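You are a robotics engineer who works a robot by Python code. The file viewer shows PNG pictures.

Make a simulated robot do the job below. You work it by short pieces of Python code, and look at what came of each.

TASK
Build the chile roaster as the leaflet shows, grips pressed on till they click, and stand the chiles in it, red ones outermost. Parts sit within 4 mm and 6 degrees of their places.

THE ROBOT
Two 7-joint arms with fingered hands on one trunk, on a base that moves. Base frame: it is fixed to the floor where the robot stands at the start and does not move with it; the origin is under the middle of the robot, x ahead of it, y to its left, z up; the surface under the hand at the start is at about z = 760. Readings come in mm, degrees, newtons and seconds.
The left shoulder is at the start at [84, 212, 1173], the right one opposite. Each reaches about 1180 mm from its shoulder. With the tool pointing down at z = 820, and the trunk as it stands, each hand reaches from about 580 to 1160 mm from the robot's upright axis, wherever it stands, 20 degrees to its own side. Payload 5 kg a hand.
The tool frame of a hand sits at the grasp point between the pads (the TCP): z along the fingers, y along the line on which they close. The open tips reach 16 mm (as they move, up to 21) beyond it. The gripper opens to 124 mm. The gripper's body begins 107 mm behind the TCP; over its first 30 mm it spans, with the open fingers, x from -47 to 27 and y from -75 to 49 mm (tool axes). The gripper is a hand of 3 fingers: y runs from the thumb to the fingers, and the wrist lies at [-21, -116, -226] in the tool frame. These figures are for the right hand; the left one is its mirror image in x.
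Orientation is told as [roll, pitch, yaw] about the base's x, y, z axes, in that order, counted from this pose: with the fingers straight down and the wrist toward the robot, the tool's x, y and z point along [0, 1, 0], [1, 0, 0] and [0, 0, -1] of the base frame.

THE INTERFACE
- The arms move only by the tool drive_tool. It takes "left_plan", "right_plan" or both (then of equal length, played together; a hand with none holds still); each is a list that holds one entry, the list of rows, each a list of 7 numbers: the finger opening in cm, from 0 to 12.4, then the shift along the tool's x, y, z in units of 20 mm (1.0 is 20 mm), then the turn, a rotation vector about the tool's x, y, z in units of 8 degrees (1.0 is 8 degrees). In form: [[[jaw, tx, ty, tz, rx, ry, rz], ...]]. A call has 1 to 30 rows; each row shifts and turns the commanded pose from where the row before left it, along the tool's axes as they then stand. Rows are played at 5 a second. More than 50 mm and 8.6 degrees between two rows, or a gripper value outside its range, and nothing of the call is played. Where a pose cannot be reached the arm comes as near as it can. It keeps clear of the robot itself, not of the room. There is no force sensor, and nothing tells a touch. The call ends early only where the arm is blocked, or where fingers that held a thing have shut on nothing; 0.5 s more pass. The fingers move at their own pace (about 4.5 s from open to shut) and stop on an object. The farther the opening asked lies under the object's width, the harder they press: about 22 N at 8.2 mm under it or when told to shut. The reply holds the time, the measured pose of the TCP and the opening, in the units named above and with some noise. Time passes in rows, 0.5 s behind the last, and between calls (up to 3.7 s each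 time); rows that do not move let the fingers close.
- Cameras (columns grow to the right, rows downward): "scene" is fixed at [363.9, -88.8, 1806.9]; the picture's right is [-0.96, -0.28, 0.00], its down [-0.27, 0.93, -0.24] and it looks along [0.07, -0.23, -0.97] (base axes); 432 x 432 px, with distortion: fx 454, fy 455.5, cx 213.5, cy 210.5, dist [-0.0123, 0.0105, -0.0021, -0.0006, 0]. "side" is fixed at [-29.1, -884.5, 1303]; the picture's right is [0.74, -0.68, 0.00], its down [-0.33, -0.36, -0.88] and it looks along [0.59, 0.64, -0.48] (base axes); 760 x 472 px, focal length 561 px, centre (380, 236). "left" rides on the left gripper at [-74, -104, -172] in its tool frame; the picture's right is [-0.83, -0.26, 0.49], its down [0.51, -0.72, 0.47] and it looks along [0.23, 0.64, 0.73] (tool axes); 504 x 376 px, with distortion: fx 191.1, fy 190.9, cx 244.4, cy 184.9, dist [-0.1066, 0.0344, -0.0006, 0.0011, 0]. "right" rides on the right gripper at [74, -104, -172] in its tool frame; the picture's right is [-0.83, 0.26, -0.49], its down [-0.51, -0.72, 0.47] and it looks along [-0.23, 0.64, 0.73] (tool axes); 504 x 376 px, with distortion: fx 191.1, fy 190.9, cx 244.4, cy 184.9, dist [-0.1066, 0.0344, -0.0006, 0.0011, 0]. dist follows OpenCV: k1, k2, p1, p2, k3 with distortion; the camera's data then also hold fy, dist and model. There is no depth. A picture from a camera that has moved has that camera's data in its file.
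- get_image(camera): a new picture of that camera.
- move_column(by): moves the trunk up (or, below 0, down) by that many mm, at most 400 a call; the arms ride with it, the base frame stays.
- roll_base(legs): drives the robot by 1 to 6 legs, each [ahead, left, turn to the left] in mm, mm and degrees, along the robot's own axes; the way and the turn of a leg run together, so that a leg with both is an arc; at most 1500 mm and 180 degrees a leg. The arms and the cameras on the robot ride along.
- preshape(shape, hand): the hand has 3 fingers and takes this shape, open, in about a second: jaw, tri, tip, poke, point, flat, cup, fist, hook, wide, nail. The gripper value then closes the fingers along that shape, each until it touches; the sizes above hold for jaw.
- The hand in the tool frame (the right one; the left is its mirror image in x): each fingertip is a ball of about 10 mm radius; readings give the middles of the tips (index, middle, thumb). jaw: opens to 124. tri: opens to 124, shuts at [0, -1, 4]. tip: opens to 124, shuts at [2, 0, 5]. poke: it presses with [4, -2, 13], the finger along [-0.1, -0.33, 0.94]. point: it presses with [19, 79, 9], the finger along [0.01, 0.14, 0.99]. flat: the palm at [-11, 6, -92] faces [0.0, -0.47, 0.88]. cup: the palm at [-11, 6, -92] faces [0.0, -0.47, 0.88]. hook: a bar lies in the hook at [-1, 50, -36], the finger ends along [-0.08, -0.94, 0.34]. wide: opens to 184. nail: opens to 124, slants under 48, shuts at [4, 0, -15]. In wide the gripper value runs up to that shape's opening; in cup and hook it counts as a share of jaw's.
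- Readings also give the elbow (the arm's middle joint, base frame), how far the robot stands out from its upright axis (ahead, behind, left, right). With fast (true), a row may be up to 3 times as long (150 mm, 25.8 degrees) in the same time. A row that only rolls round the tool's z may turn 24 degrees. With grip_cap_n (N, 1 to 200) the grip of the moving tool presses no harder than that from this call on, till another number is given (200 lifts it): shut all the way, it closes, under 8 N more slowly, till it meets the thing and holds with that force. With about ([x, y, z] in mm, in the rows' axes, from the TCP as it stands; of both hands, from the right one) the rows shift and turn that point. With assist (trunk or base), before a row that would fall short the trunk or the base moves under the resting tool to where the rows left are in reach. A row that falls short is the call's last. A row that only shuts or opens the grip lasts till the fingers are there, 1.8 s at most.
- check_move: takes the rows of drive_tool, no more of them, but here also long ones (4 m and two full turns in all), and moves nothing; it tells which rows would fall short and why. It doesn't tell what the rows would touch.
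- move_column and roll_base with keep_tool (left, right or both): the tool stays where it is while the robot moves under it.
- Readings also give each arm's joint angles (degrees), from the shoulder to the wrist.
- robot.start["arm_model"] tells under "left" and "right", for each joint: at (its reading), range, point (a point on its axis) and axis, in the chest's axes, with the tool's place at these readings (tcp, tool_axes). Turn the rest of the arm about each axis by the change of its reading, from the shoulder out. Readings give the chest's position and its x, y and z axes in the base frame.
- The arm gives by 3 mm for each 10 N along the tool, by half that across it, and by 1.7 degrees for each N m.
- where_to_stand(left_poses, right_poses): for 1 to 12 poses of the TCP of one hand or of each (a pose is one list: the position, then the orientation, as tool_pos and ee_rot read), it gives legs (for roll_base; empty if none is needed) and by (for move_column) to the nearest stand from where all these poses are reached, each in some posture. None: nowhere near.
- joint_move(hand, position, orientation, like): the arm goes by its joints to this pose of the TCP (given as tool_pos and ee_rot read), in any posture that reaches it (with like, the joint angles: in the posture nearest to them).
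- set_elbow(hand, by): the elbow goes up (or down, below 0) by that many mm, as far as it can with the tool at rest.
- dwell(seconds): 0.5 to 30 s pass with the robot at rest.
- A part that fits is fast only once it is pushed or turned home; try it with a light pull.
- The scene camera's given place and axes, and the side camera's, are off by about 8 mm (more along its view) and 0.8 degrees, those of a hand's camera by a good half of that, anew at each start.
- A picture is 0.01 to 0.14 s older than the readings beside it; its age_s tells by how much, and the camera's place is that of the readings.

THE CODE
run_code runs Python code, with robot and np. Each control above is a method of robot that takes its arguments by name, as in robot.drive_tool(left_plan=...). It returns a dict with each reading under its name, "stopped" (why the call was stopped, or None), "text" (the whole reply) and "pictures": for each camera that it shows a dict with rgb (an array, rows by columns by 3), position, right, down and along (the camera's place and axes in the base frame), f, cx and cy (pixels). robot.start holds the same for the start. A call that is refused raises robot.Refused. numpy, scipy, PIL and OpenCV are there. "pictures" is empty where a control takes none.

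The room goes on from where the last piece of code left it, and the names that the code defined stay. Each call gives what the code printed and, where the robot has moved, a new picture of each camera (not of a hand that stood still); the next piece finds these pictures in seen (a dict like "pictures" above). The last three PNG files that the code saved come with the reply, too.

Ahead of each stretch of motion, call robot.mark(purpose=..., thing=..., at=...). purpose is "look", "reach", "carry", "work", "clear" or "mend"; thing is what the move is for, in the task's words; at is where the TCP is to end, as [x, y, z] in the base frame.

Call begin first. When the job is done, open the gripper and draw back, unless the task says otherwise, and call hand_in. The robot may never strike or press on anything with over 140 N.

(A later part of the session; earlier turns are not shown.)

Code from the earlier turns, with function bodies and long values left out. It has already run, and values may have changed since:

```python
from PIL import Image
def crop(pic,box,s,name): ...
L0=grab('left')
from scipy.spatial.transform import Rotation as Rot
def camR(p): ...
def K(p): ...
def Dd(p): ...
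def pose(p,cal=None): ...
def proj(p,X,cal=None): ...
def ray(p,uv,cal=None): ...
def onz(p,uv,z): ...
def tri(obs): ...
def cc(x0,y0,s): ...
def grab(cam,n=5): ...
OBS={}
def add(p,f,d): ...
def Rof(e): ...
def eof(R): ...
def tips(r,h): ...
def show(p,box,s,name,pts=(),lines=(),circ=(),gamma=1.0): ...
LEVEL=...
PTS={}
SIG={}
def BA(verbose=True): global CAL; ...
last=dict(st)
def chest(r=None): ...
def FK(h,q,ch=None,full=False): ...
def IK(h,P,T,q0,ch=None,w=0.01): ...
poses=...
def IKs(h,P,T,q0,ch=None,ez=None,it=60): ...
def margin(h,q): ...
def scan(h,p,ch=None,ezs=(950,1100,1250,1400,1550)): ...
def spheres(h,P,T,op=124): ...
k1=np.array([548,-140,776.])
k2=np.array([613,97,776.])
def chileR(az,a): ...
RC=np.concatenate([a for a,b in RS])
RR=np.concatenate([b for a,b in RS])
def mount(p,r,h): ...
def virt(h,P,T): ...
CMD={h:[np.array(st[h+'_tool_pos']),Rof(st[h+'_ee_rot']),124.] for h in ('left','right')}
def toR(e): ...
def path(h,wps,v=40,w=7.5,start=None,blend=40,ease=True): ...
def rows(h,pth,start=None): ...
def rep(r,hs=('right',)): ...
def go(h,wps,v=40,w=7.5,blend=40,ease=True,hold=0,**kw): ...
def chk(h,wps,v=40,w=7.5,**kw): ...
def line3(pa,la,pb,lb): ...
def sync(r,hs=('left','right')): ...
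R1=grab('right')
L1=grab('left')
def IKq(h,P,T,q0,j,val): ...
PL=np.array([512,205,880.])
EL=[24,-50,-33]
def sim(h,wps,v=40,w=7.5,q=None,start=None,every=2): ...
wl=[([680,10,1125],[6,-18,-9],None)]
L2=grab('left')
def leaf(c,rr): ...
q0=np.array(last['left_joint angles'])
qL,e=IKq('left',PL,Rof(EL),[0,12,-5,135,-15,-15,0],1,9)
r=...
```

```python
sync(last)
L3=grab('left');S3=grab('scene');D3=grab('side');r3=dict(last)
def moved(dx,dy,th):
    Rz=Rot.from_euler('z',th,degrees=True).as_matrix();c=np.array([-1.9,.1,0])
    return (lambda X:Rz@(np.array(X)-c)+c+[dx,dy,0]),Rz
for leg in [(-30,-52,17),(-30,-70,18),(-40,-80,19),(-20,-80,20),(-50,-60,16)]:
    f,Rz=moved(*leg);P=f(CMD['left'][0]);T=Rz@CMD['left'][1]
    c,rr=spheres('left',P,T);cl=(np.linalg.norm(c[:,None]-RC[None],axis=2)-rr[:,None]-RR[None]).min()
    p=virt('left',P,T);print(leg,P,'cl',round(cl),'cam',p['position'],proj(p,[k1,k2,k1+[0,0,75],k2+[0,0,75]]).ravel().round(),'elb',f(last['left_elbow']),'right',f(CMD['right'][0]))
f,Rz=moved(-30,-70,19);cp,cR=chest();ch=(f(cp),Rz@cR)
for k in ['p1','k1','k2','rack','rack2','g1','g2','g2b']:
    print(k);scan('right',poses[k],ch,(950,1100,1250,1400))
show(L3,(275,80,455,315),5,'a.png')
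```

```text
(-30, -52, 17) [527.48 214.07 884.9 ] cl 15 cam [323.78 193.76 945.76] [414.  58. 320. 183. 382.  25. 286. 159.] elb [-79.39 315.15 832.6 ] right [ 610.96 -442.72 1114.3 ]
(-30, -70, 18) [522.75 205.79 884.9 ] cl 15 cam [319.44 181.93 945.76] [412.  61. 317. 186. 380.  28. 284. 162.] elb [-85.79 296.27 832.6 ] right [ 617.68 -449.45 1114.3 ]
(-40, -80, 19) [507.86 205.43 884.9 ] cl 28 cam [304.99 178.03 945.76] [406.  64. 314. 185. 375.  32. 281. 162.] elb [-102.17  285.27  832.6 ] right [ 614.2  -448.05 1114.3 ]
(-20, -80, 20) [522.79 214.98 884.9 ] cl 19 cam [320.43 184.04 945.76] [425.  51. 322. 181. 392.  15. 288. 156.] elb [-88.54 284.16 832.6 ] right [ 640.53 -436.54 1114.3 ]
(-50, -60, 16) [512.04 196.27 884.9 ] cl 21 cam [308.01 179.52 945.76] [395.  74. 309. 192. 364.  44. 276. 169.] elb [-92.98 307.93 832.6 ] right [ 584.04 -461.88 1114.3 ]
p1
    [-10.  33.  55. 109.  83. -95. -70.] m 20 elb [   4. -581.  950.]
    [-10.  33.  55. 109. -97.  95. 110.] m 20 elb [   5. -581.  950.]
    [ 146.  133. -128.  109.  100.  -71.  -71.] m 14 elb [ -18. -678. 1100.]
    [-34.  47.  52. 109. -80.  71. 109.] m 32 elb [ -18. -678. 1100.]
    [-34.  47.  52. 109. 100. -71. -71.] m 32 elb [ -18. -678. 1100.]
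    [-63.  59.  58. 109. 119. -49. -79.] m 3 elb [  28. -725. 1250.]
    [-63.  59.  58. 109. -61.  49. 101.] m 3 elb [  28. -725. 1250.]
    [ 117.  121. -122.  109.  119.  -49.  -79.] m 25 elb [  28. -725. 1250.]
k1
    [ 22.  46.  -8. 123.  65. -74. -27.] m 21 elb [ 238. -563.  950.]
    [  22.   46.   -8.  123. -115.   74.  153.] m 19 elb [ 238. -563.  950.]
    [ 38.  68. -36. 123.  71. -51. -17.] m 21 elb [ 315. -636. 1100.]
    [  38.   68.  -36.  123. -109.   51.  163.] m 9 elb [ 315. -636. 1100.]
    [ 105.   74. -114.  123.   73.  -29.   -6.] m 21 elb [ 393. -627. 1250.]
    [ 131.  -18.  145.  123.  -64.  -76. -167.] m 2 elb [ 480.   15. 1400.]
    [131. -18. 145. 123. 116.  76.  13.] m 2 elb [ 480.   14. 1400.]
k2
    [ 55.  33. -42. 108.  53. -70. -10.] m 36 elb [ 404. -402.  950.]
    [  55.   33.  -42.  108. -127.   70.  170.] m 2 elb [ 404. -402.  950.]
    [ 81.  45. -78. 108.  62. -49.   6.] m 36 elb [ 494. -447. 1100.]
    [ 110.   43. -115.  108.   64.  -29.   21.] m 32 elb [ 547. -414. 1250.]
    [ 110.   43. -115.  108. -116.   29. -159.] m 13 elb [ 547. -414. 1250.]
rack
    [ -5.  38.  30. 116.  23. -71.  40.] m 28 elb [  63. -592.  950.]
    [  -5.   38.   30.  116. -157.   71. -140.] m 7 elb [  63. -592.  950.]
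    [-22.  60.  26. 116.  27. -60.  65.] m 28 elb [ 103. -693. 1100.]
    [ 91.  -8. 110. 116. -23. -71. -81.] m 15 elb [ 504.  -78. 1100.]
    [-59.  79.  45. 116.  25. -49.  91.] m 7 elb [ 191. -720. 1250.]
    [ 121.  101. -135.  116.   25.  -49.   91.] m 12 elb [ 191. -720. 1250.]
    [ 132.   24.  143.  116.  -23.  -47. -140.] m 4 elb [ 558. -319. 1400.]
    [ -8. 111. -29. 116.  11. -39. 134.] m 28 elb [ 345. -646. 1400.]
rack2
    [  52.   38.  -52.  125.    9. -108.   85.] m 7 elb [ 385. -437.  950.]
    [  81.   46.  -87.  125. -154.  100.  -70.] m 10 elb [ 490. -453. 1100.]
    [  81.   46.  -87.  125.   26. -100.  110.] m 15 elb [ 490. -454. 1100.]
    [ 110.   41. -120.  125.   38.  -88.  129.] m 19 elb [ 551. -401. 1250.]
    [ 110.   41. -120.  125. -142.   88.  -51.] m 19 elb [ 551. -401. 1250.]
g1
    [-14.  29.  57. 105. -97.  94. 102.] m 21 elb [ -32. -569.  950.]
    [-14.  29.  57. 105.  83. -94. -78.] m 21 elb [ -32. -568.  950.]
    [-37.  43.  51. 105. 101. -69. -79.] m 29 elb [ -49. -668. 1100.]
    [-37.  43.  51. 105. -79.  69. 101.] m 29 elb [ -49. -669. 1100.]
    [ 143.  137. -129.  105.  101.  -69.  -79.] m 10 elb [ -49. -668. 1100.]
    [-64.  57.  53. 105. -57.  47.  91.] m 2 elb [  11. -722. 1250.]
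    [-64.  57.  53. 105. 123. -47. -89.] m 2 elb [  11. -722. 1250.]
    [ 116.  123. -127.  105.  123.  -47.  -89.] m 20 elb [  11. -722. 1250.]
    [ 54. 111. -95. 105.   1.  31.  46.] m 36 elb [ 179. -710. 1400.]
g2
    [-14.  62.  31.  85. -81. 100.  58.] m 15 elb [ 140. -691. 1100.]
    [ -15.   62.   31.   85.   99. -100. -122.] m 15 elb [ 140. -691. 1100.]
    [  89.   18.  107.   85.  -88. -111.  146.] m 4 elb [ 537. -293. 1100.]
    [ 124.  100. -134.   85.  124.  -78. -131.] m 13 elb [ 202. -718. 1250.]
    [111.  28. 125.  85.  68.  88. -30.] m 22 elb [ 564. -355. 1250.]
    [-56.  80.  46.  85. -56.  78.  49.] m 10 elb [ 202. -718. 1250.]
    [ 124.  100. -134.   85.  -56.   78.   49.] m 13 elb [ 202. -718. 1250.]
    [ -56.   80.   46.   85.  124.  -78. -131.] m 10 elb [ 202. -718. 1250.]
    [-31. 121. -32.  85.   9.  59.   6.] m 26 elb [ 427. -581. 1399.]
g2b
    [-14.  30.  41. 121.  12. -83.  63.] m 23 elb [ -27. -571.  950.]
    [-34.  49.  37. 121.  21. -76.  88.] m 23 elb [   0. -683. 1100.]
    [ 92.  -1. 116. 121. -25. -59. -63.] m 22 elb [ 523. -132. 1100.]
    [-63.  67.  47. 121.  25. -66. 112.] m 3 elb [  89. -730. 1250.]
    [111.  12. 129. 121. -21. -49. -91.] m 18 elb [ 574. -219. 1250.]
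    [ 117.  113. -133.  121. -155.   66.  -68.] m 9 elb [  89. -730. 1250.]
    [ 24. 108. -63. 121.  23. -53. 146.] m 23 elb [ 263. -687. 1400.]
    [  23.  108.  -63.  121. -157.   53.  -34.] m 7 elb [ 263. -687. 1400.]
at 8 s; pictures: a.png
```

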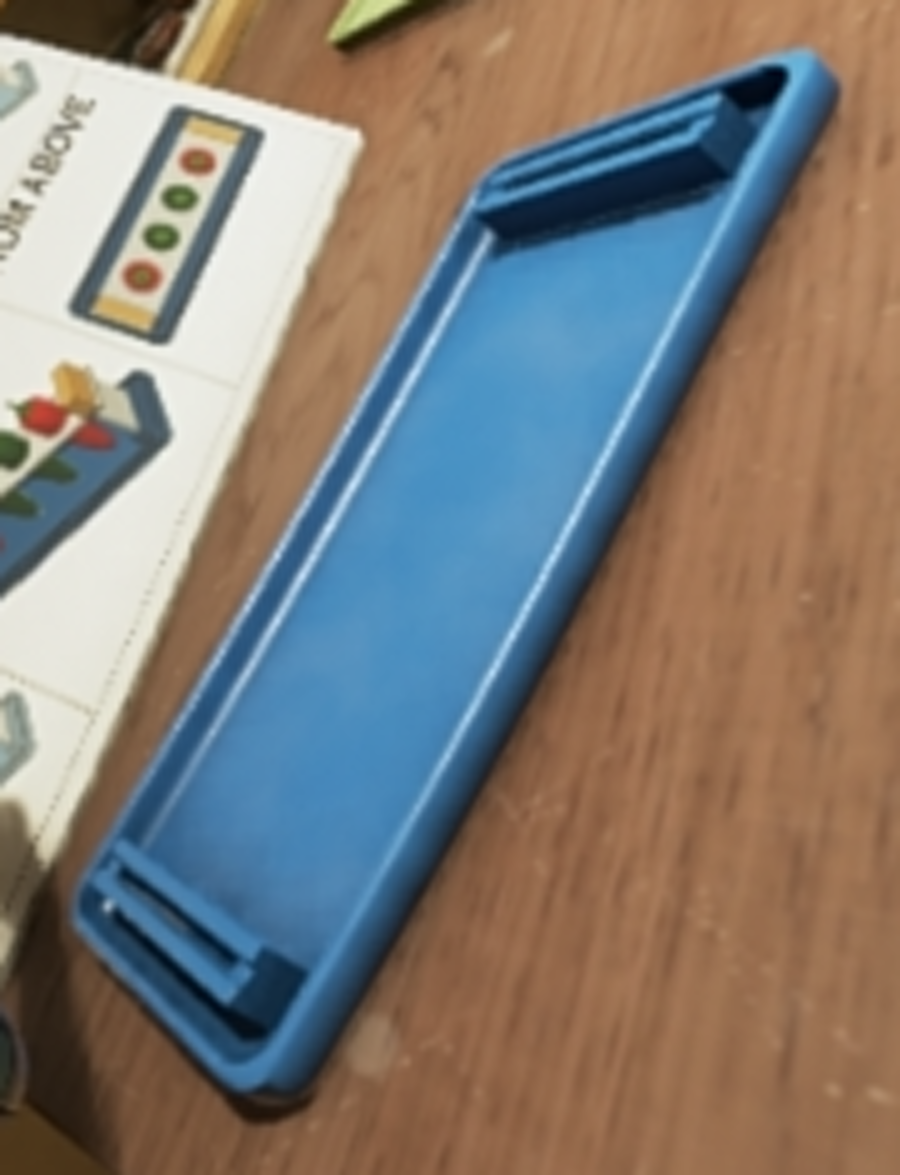

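```python
f,Rz=moved(-48,-70,21)
robot.mark(purpose='mend',thing='left arm off the wall and clear of the chile roaster base',at=[float(x) for x in f(CMD['left'][0])])
r=robot.roll_base(legs=[[-55,-65,21]])
sync(r);rep(r,('left','right'));print(r['robot x, y, heading'],r['stands out'])
```

```text
t 9.9 stopped: None chest [-4.8, -56.5, 1294.6]
left [495.4, 234.3, 884.4] [24.9, -28.1, -32.7] open 123.7 q [18.3, 19.6, -11.6, 129.8, 30.9, -50.9, -32.6] elb [-116.2, 291.0, 832.3] tips [[-9.2, 71.7, 4.1], [15.0, 72.4, 4.8], [0.3, -71.8, 1.7]] | err [0. 0. 0.]
right [623.1, -417.9, 1115.9] [-0.1, 0.1, 20.9] open 123.8 q [20.7, 146.7, -40.5, 124.3, 38.1, 8.0, 91.8] elb [226.6, -494.4, 1671.5] tips [[9.0, 70.8, 4.2], [-15.5, 71.6, 4.9], [0.0, -71.6, 2.1]] | err [0. 0. 0.]
[-42.0, -74.6, 20.8] [677.0, 260.0, 445.0, 645.0]
at 10 s; pictures: scene, right, left, side
```

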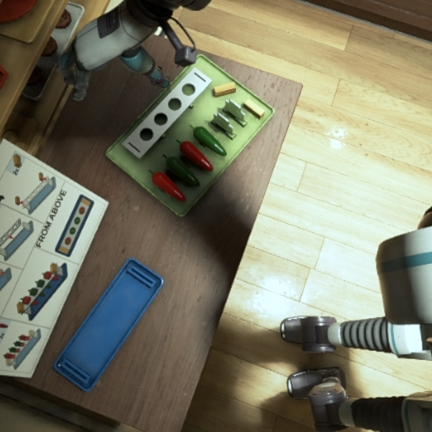

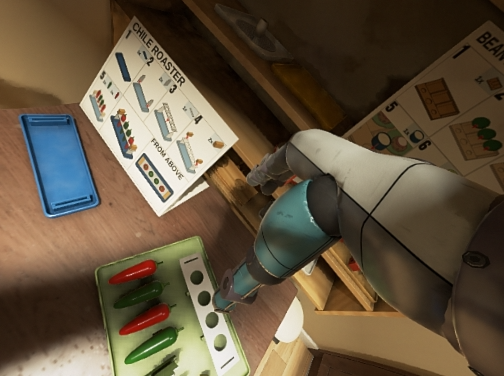

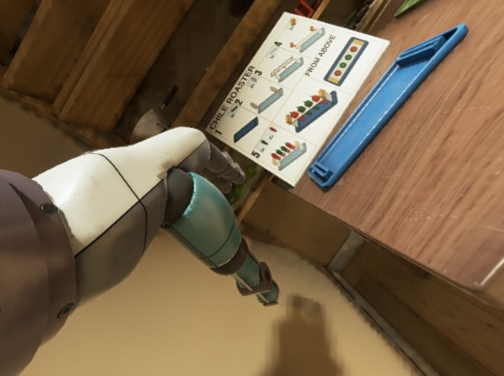

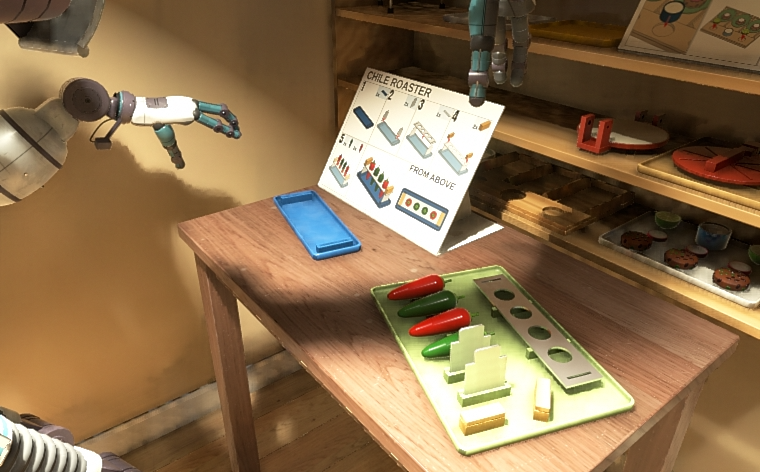

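```python
L4=grab('left');S4=grab('scene');D4=grab('side');R4=grab('right');r4=dict(last)
def mont(items,name,cols=2,size=560,**kw):
    """items: (pic, centre 3D or 2D, half width px)"""
    ims=[];fs=[]
    for it in items:
        p,c,hw=it[:3];g=it[3] if len(it)>3 else 1.0
        uv=proj(p,c)[0] if len(c)==3 else c
        H,W=p['rgb'].shape[:2]
        x0=int(np.clip(round(uv[0])-hw,0,W-2*hw));y0=int(np.clip(round(uv[1])-hw,0,H-2*hw));s=size/(2*hw)
        im=show(p,(x0,y0,x0+2*hw,y0+2*hw),s,None,gamma=g,**kw)[:size,:size];ims.append(im)
        i=len(fs);ox,oy=(i%cols)*size,(i//cols)*size
        fs.append((p,(lambda u,v,x0=x0,y0=y0,s=s,ox=ox,oy=oy:cc(x0,y0,s)(u-ox,v-oy))))
    while len(ims)%cols: ims.append(np.zeros_like(ims[0]))
    Image.fromarray(np.vstack([np.hstack(ims[i:i+cols]) for i in range(0,len(ims),cols)])).save(name)
    return fs
Fa=mont([(S4,k1,22),(D4,k1,28),(L3,k1,35),(L4,k1,35),(R4,k1,28),(R1,k1,35)],'a.png',3,500)
Fb=mont([(S4,k2,22),(D4,k2,28),(L3,k2,28),(L4,k2,20),(R4,k2,28),(L2,k2,28)],'b.png',3,500)
crop(R4,(90,230,260,376),7,'c.png')
```

```text
at 10 s; pictures: a.png, b.png, c.png
```

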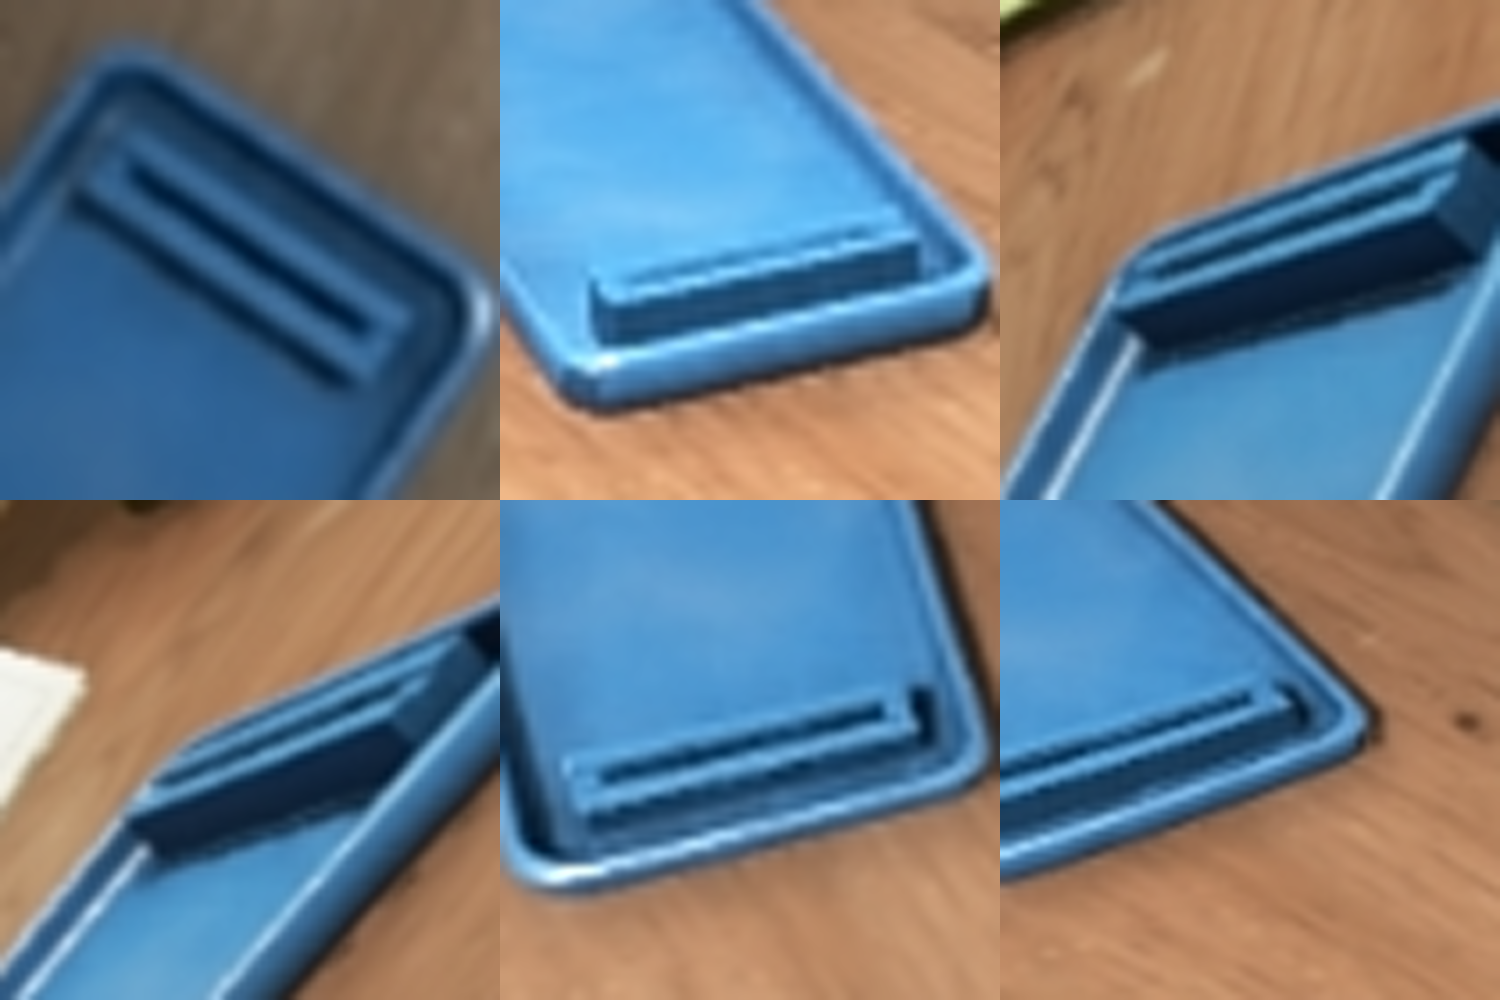

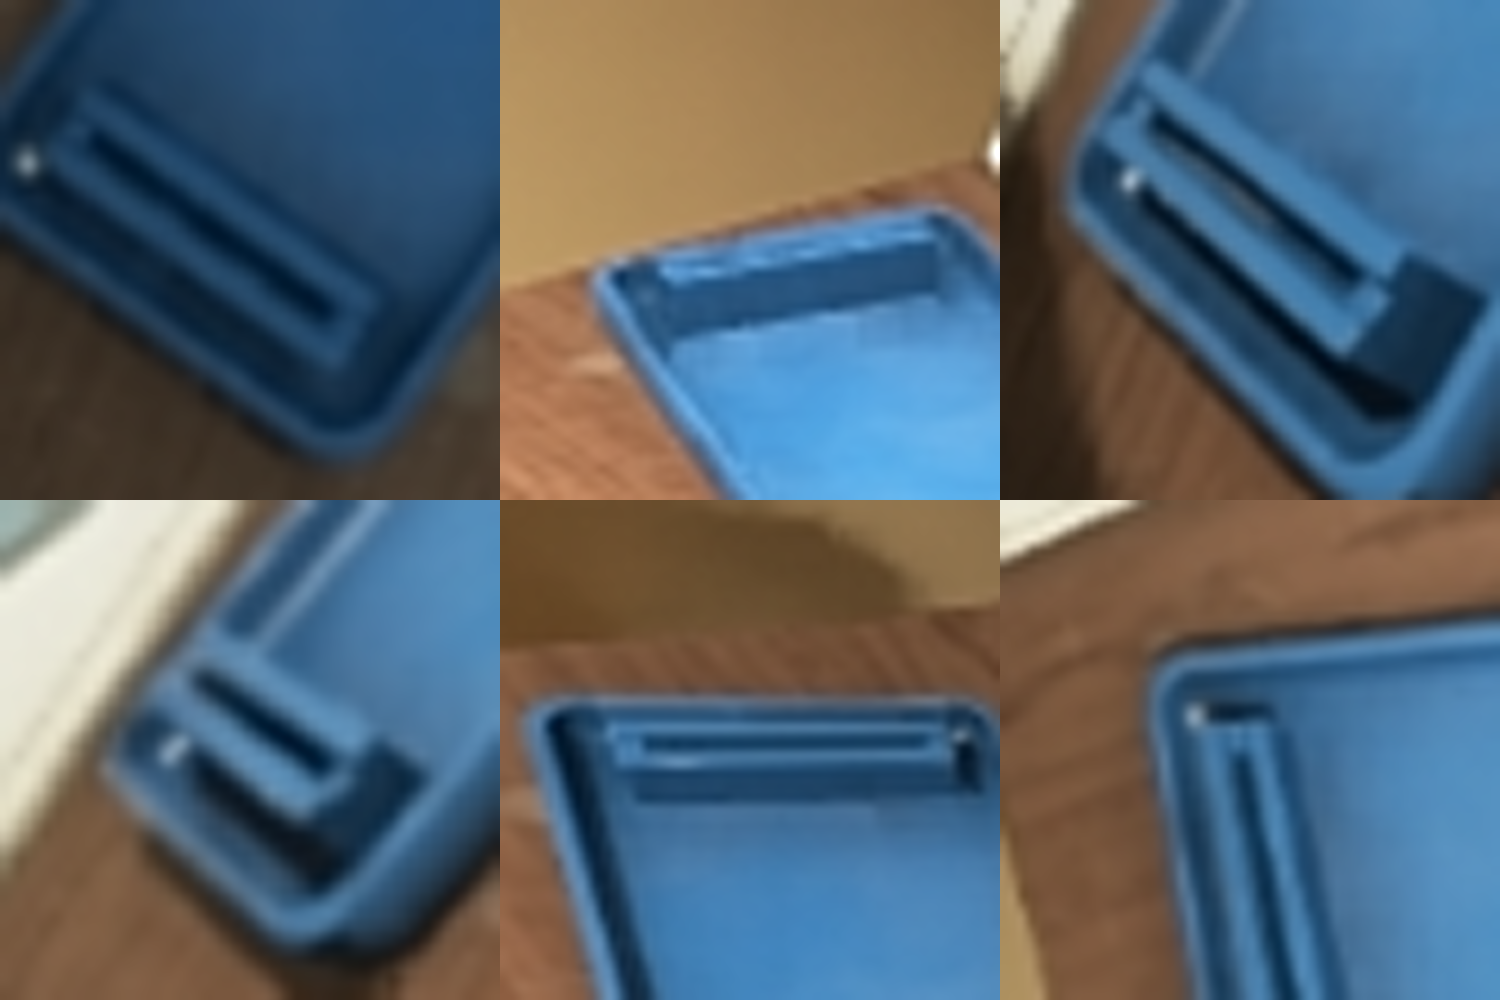

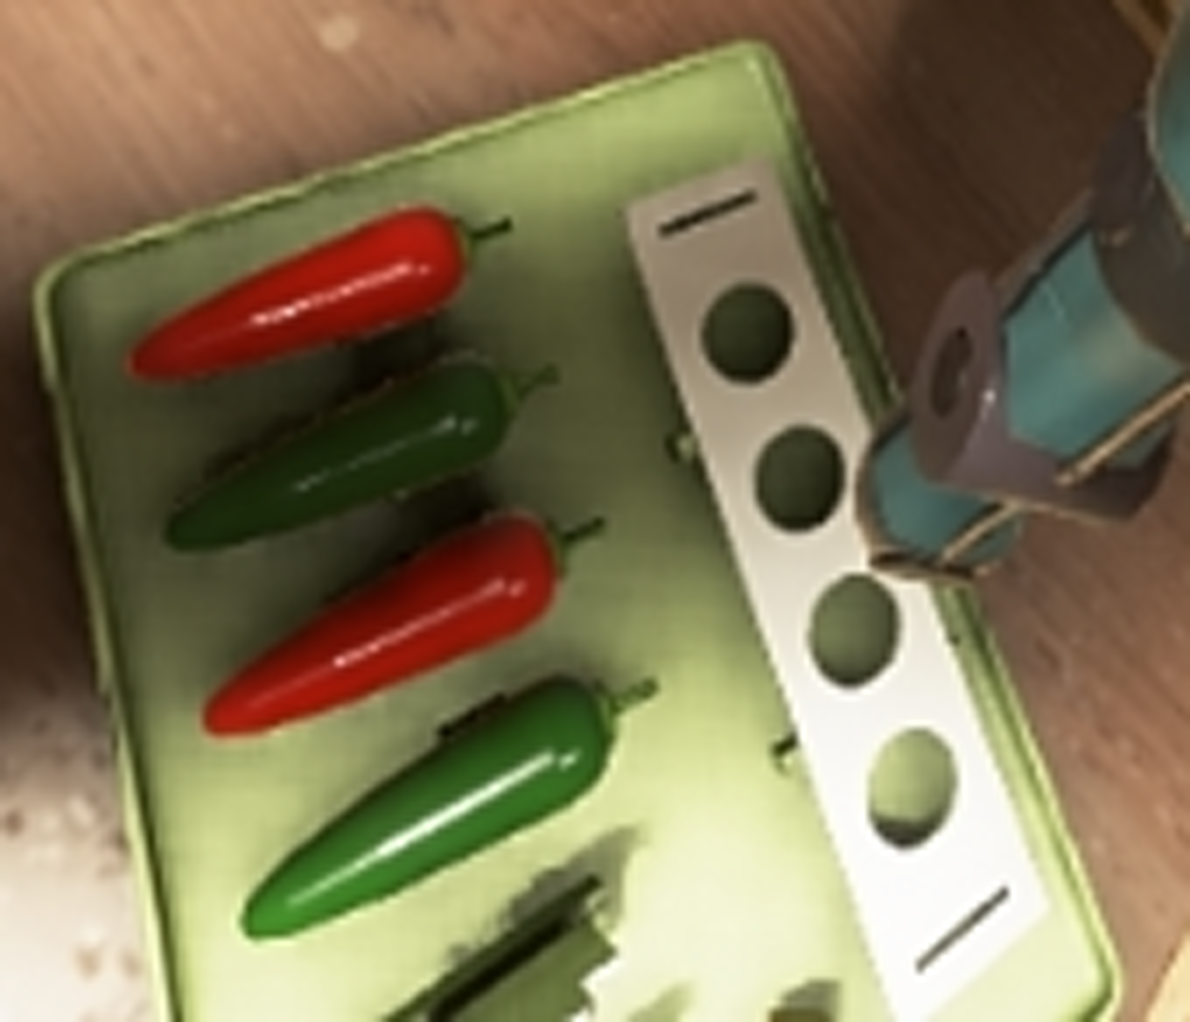

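```python
for k in ('k1a','k1b'): OBS.pop(k)
add(*Fa[0],dict(k1b=(128,171),k1a=(371,329)));add(*Fa[1],dict(k1a=(630,281),k1b=(880,227)));add(*Fa[2],dict(k1a=(1426,181),k1b=(1143,279)))
add(*Fa[3],dict(k1a=(403,689),k1b=(160,790),lf1=(88,673)));add(*Fa[4],dict(k1a=(600,778),k1b=(886,710)));add(*Fa[5],dict(k1b=(1252,695),knot=(1467,721)))
add(*Fb[0],dict(k2b=(88,136),k2a=(332,311)));add(*Fb[1],dict(k2a=(683,264),k2b=(910,222)));add(*Fb[2],dict(k2b=(1148,117),k2a=(1360,284)))
add(*Fb[3],dict(k2b=(192,677),k2a=(328,768)));add(*Fb[4],dict(k2a=(642,744),k2b=(932,741)));add(*Fb[5],dict(k2b=(1241,750)))
add(R4,cc(90,230,7),dict(rA=(626,211),rB=(765,156),h1=(748,332),h2=(800,478),h3=(854,630),h4=(912,787),s1=(708,214),s2=(963,929),st1=(512,225),st2=(558,372),st3=(605,523),st4=(658,685)))
add(L3,cc(275,80,5),dict(lf1=(363,132)));add(R1,cc(0,0,6),dict(lf1=(719,981)));add(L1,cc(160,150,4),dict(lf1=(1080,575)));add(L0,cc(130,100,4),dict(lf1=(1292,770)))
SIG.update(k1a=.5,k1b=.5,k2a=.5,k2b=.5,lf1=.8);LEVEL[4]=['k1a','k1b','k2a','k2b']
BA()
k1=(PTS['k1a']+PTS['k1b'])/2;k2=(PTS['k2a']+PTS['k2b'])/2
print(k1,k2,np.linalg.norm(k2-k1),np.degrees(np.arctan2(*(k2-k1)[1::-1])),np.linalg.norm(PTS['s1']-PTS['s2']))
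```

```text
scene [-3.95 -1.37 -2.05  0.01  0.41  0.52] +- [3.79 3.49 1.94 0.18 0.21 0.12]
side [ 1.19  0.97 -3.19  0.3   0.34 -0.21] +- [2.24 2.47 2.18 0.15 0.14 0.17]
left [-3.76  2.63 -1.9   0.38 -0.21 -0.06] +- [1.52 1.75 1.52 0.14 0.21 0.12]
right [-3.15 -3.15  3.39 -0.1   0.47 -0.34] +- [1.35 1.3  1.31 0.15 0.17 0.1 ]
rA [ 638.11 -405.54  780.04] [1.1 1.  1.3] [ 0.2 -0.2] [ 0.  -0.1] [0.1 0.1] [-0.2 -0.4]
rB [ 689.65 -428.48  780.  ] [1.2 1.1 1.3] [ 0.1 -0.7] [-0.1  0. ] [-0.6  0. ] [ 0.3 -0.3]
rC [ 525.5  -651.87  780.13] [1.3 1.1 1.3] [-0.1  0.3] [ 0.3 -0.2] [-0.3  0.5]
rD [ 578.58 -675.23  780.11] [1.4 1.2 1.3] [0.2 0.3] [ 0.2 -0.1]
h1 [ 640.13 -468.78  779.99] [1.1 1.  1.3] [0.1 0.2] [-0.1 -0.1] [ 0.1 -0.2] [0.2 0.2]
h2 [ 618.64 -516.11  780.05] [1.2 1.  1.3] [0.  0.4] [ 0.  -0.1] [0.2 0. ] [0.1 0.1]
h3 [ 597.28 -563.68  780.13] [1.2 1.  1.3] [0.  0.2] [-0.1 -0. ] [0.1 0.1] [ 0.2 -0. ]
h4 [ 576.05 -611.44  780.13] [1.2 1.1 1.3] [-0.1  0.2] [ 0. -0.] [0.  0.2] [ 0.2 -0. ]
s1 [ 658.42 -428.34  780.35] [1.1 1.  1.3] [-0.1  0.3] [-0.1  0.2] [0.2 0.1] [ 0.1 -0. ]
s2 [ 557.5  -651.86  780.22] [1.2 1.1 1.3] [0.1 0.3] [0.1 0. ] [ 0.1 -0. ] [ 0.  -0.1]
g1a [ 384.94 -589.18  785.16] [1.  1.  1.3] [ 0. -0.] [-0.   0.1] [-0.1 -0.1]
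g1b [ 378.26 -604.99  784.85] [1.1 1.  1.3] [-0.1  0.2] [ 0.1 -0.1] [0.  0.2]
g1c [ 426.88 -626.36  785.25] [1.1 1.  1.3] [-0.  -0.4] [-0.2  0.3] [-0.2 -0.3]
g1d [ 433.46 -610.34  785.03] [1.1 1.  1.3] [ 0.2 -0.3] [-0.1  0.1] [-0.1 -0.3]
g2a [ 462.6  -645.59  784.83] [1.3 1.1 1.3] [0.4 0.4] [ 0.2 -0.2]
g2b [ 472.45 -659.97  784.88] [1.3 1.1 1.3] [ 0.1 -0. ] [ 0. -0.]
g2c [ 517.89 -631.34  784.92] [1.3 1.1 1.3] [-0.3 -0.7] [-0.3  0.1]
g2d [ 508.16 -617.47  784.74] [1.3 1.1 1.3] [-0.  -0.4] [-0.2 -0.1]
p1a [ 432.84 -567.34  842.12] [1.6 1.3 1.4] [0.8 0.8] [ 0.5 -0.3]
p1b [ 463.05 -582.09  842.19] [1.5 1.2 1.4] [-0.1 -0.1] [-0.1  0.1]
p2a [ 450.44 -527.74  842.15] [1.5 1.3 1.4] [0.6 0.8] [ 0.5 -0.2]
p2b [ 481.22 -541.41  842.24] [1.5 1.3 1.4] [-0.2  0.1] [-0.   0.2]
st1 [ 606.21 -383.14  781.06] [1.1 1.  1.3] [-0.  -0.1] [-0.  -0.4] [-0.1  0.3]
st2 [ 586.05 -428.92  781.23] [1.  0.9 1.3] [-0.1 -0.1] [-0.   0.1] [-0.  -0.1] [-0.1  0. ]
st3 [ 565.46 -474.4   781.25] [1.1 0.9 1.3] [-0.3 -0.3] [-0.2  0.2] [-0.1 -0.2] [-0.   0.2]
st4 [ 544.72 -520.87  781.23] [1.1 1.  1.3] [-0.3 -0.7] [-0.1  0.2] [-0.2 -0.1] [-0.1  0.1]
knot [ 608.96 -184.37  757.32] [1.2 1.1 1.7] [-0.   0.4] [-0.  -0.4] [0.4 0.6]
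k1b [ 574.94 -149.47  778.71] [1.  0.9 1.4] [-0.1 -0. ] [ 0.2 -0.5] [0.7 0.7] [-0.1 -0.3] [-0.2 -0.2] [0.3 0.4]
k1a [ 518.43 -133.01  778.39] [1.  1.  1.4] [0.1 0. ] [-0.2  0.2] [-0.3  0.6] [-0.2 -0.7] [-0.2  0.3]
lf1 [ 676.69 -286.11  763.5 ] [1.  1.4 1.9] [-0.1 -0.3] [-0. -0.] [0.  0.4] [-0. -0.] [-0.2  0.1]
k2b [650.62  82.17 778.37] [1.2 1.1 1.4] [-0.3 -0.3] [0.  0.3] [ 0.2 -0.1] [-0.2 -0.4] [-0.3 -0.3] [-0.3  0.2]
k2a [594.17  99.79 778.63] [1.2 1.1 1.4] [0.2 0.1] [0.4 0. ] [ 0.1 -0. ] [0.2 0.1] [ 0.1 -0.4]
[ 546.68 -141.24  778.55] [622.4   90.98 778.5 ] 244.25276064884227 71.94114980804473 245.2410635103073
at 10 s; pictures: none, as the robot has not moved
```

```python
p1=(PTS['p1a']+PTS['p1b'])/2;p2=(PTS['p2a']+PTS['p2b'])/2
YT=65.7
PH=np.array([p2[0],p2[1],960.])
q0=np.array(last['right_joint angles'])
for ez in (1100,1200):
    qR,e,pts=IKs('right',PH,Rof([0,0,YT]),[-34,47,52,109,100,-71,-71],ez=ez);print(qR,e)
    for u in np.linspace(0,1,9):
        P,R,pts,_=FK('right',q0+(qR-q0)*u,full=True)
        print(round(u,1),P.round(),eof(R).round(),'wrist',pts[5].round(),'elb',pts[3].round())
r=chk('right',[(PH,[0,0,YT],None),([p2[0],p2[1],830],None,None),([p2[0],p2[1],900],None,None),([k2[0],k2[1],900],[0,0,72],None),([k2[0],k2[1],830],None,None)])
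```

```text
[-31.4   47.59  64.74 117.18 100.87 -81.71 -55.7 ] 0.001441287098425684
0.0 [ 622. -418. 1117.] [-0. -0. 21.] wrist [ 521. -479. 1342.] elb [ 227. -496. 1673.]
0.1 [ 661. -344. 1055.] [-3. -2. 31.] wrist [ 559. -417. 1276.] elb [ 289. -550. 1601.]
0.2 [ 680. -287. 1013.] [-5. -4. 37.] wrist [ 577. -367. 1232.] elb [ 326. -596. 1515.]
0.4 [ 683. -258.  988.] [-6. -3. 42.] wrist [ 586. -340. 1208.] elb [ 335. -636. 1422.]
0.5 [ 676. -262.  974.] [-6. -1. 45.] wrist [ 589. -345. 1198.] elb [ 315. -668. 1330.]
0.6 [ 655. -298.  965.] [-4.  1. 49.] wrist [ 585. -385. 1194.] elb [ 268. -690. 1245.]
0.8 [ 617. -362.  958.] [-2.  2. 54.] wrist [ 565. -456. 1189.] elb [ 197. -701. 1176.]
0.9 [ 555. -445.  955.] [-0.  2. 60.] wrist [ 519. -549. 1184.] elb [ 106. -699. 1126.]
1.0 [ 466. -535.  960.] [ 0. -0. 66.] wrist [ 437. -649. 1186.] elb [   4. -681. 1100.]
[-50.5   52.71  70.26 117.18 109.5  -68.   -59.54] 0.0038268468549630995
0.0 [ 622. -418. 1117.] [-0. -0. 21.] wrist [ 521. -479. 1342.] elb [ 227. -496. 1673.]
0.1 [ 653. -336. 1043.] [-1. -1. 32.] wrist [ 560. -412. 1267.] elb [ 300. -541. 1602.]
0.2 [ 661. -272.  988.] [-2. -1. 40.] wrist [ 576. -360. 1211.] elb [ 344. -583. 1516.]
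0.4 [ 655. -238.  951.] [-2. -1. 45.] wrist [ 581. -333. 1175.] elb [ 355. -622. 1424.]
0.5 [ 643. -239.  930.] [-0.  0. 49.] wrist [ 581. -339. 1156.] elb [ 333. -657. 1337.]
0.6 [ 622. -276.  919.] [ 1.  1. 52.] wrist [ 575. -380. 1146.] elb [ 279. -687. 1265.]
0.8 [ 590. -344.  917.] [ 3.  1. 56.] wrist [ 555. -453. 1144.] elb [ 200. -708. 1214.]
0.9 [ 539. -435.  928.] [ 3.  1. 61.] wrist [ 511. -548. 1154.] elb [ 104. -718. 1192.]
1.0 [ 466. -535.  960.] [-0.  0. 66.] wrist [ 437. -649. 1186.] elb [  -1. -711. 1200.]
Traceback (most recent call last):
  File "code24", line 11, in <module>
    r=chk('right',[(PH,[0,0,YT],None),([p2[0],p2[1],830],None,None),([p2[0],p2[1],900],None,None),([k2[0],k2[1],900],[0,0,72],None),([k2[0],k2[1],830],None,None)])
  File "code11", line 42, in chk
    pth=path(h,wps,v,w,**kw);r=robot.check_move(**{h+'_plan':rows(h,pth)});print(len(pth),'rows:',r['text']);return r
                               ~~~~~~~~~~~~~~~~^^^^^^^^^^^^^^^^^^^^^^^^^^^
Refused: the rows must be a list of 1 to 30 entries
at 10 s; pictures: none, as the robot has not moved
```

```python
def chkl(h,wps):
    pth=[];T=CMD[h][1]
    for p,e,o in wps:
        T=T if e is None else toR(e);pth.append((np.array(p,float),T,o or 30))
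    r=robot.check_move(**{h+'_plan':rows(h,pth)});print(r['text']);return r
Z=lambda p,z:np.array([p[0],p[1],z],float)
YB=72.0
r=chkl('right',[(PH,[0,0,YT],None),(Z(p2,830),None,None),(Z(p2,920),None,None),(Z(k2,900),[0,0,YB],None),(Z(k2,830),None,None),(Z(k2,900),None,None),(Z(p1,900),[0,0,YT],None),(Z(p1,830),None,None),(Z(p1,900),None,None),(Z(k1,900),[0,0,YB],None),(Z(k1,830),None,None),(Z(k1,900),None,None),([608,-540,880],[0,0,YT-90],None),([608,-540,780],None,None)])
r=chkl('right',[(PH,[0,0,YT],None),(Z(p2,830),None,None),(Z(p2,920),None,None),(Z(k1,900),[0,0,YB],None),([608,-540,880],[0,0,YT-90],None),([608,-540,780],None,None),([608,-540,880],None,None),([585,-25,880],[0,0,YB-90],None),([585,-25,820],None,None)])
q=sim('right',[(PH,[0,0,YT],None),(Z(p2,830),None,None)])
```

```text
every row is in reach
right fingertips at the last pose, as now bent (base frame): [[676.0, -561.0, 776.0], [667.0, -584.0, 775.0], [542.0, -510.0, 778.0]]
every row is in reach
right fingertips at the last pose, as now bent (base frame): [[655.0, -38.0, 817.0], [648.0, -62.0, 816.0], [516.0, -3.0, 819.0]]
0 [ 611. -427. 1104.] [ 22. 145. -42. 124.  36.   9.  89.] e 0.0 elb [ 223. -514. 1663.]
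2 [ 563. -462. 1057.] [ 28. 138. -52. 124.  26.  17.  78.] e 0.0 elb [ 204. -569. 1624.]
4 [ 516. -498. 1009.] [ 32. 133. -61. 121.  18.  25.  67.] e 0.0 elb [ 193. -606. 1588.]
6 [ 474. -529.  958.] [ 34. 128. -68. 118.  11.  32.  57.] e 0.0 elb [ 195. -633. 1552.]
8 [ 466. -535.  887.] [ 34. 120. -71. 114.   9.  29.  52.] e 0.0 elb [ 215. -661. 1495.]
10 [ 466. -535.  830.] [ 34. 114. -73. 111.   9.  27.  49.] e 0.0 elb [ 230. -678. 1446.]
at 10 s; pictures: scene, side
```

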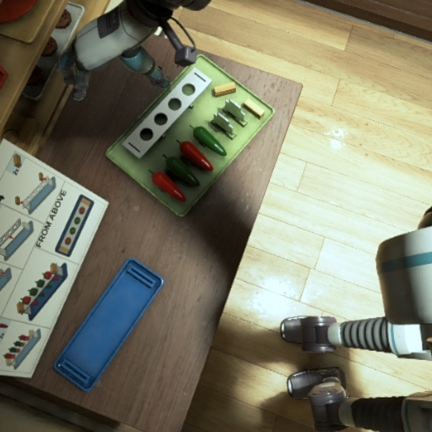

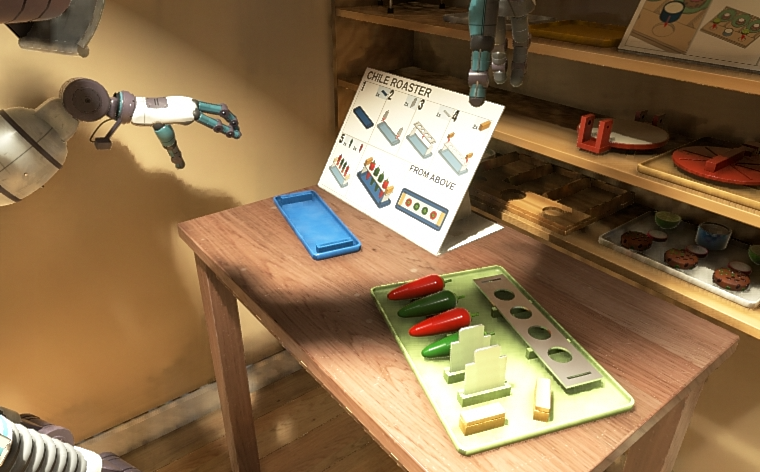

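```python
TT=Rof([0,0,YT])
G=Z(p2,828)+2*TT[:,0]
robot.mark(purpose='reach',thing='end plate of the chile roaster',at=[float(x) for x in G])
CMD['right'][2]=20
r=go('right',[(Z(G,915),[0,0,YT],20),(Z(G,875),None,20)],v=[22,15])
R5=grab('right');D5=grab('side');S5=grab('scene');r5=dict(last)
tp=tips(r,'right')
show(R5,(100,130,330,376),5,'a.png',circ=[(X,10) for X in tp],pts=[PTS[k] for k in PTS])
show(D5,(410,200,570,420),5,'b.png',circ=[(X,10) for X in tp],pts=[PTS[k] for k in PTS])
```

```text
t 13.7 stopped: None chest [-3.4, -56.9, 1293.6]
right [463.7, -534.4, 874.7] [0.0, -0.2, 65.6] open 19.5 q [33.4, 118.9, -71.6, 114.2, 10.3, 28.6, 49.9] elb [219.0, -666.2, 1486.8] tips [[8.2, 20.1, 4.4], [-15.2, 19.2, 5.7], [-0.3, -20.4, 4.4]] | err [-0.31 -0.65 -0.3 ]
at 14 s; pictures: scene, right, side, a.png, b.png
```

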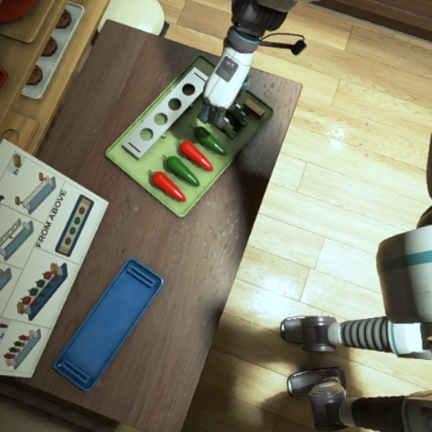

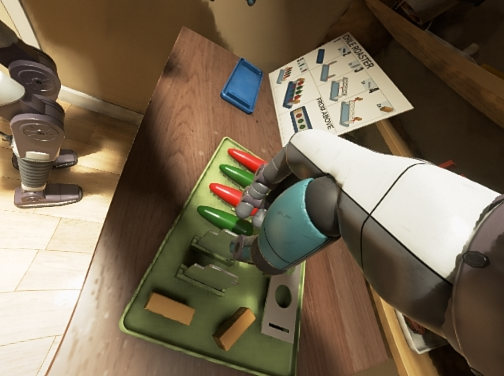

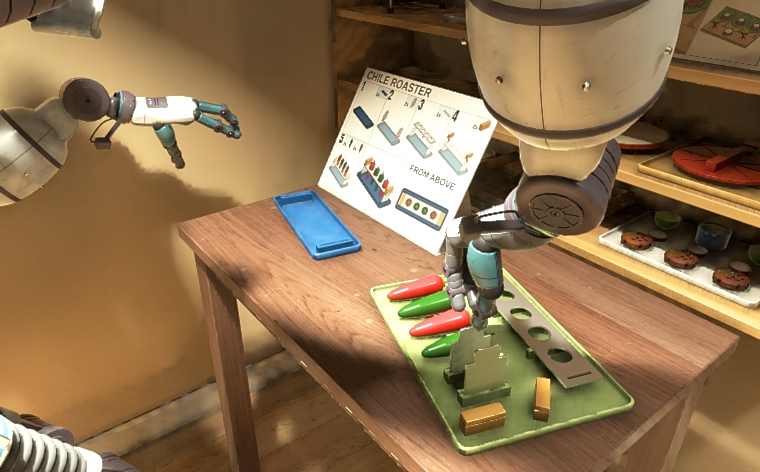

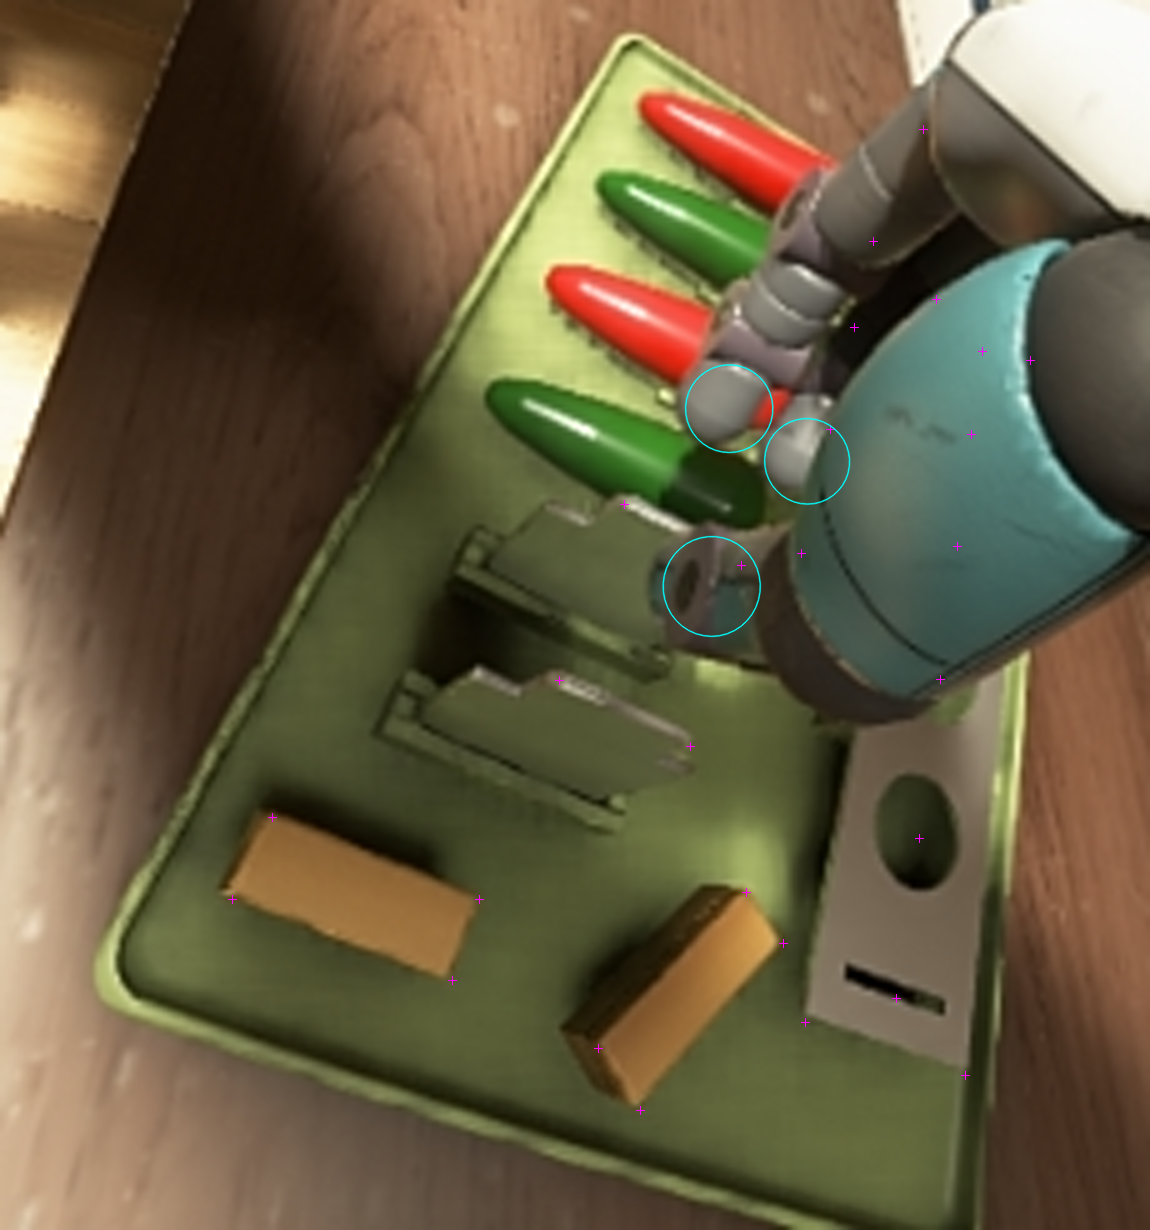

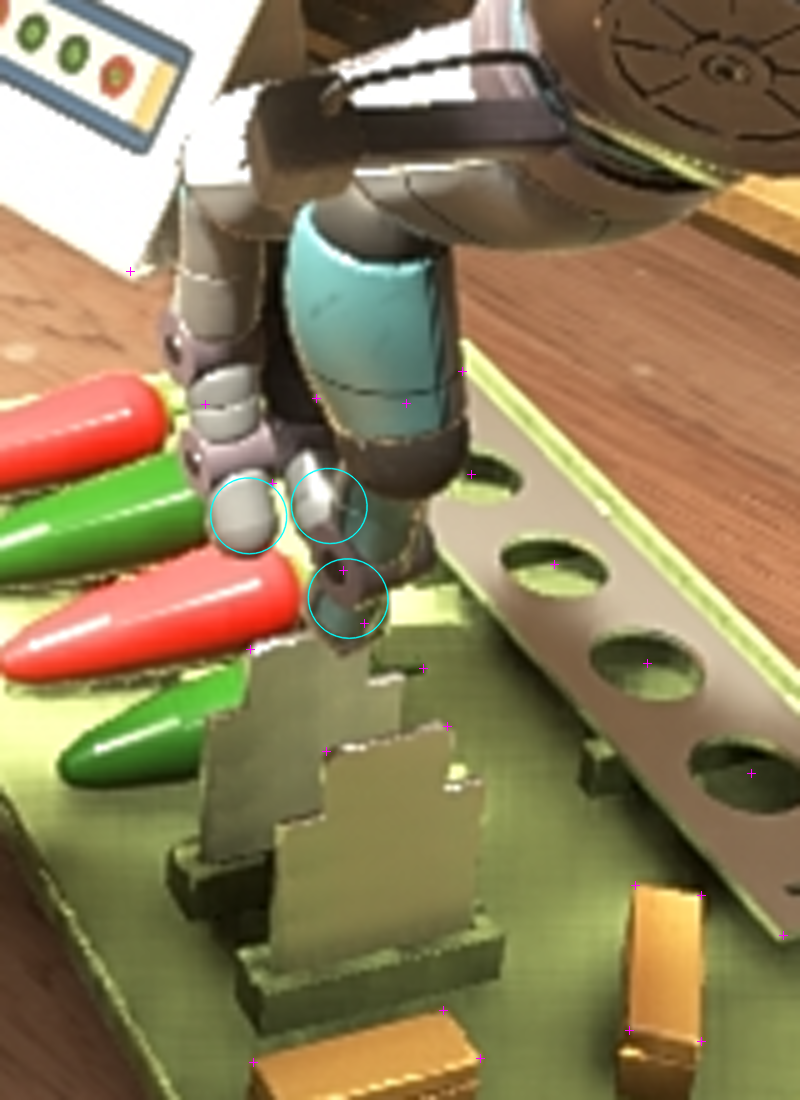

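```python
show(R5,(165,215,255,305),13,'a.png',gamma=.75)
show(R5,(135,275,305,360),8,'b.png',gamma=.8)
show(D4,(435,315,525,415),12,'c.png',gamma=2.0)
```

```text
at 14 s; pictures: a.png, b.png, c.png
```

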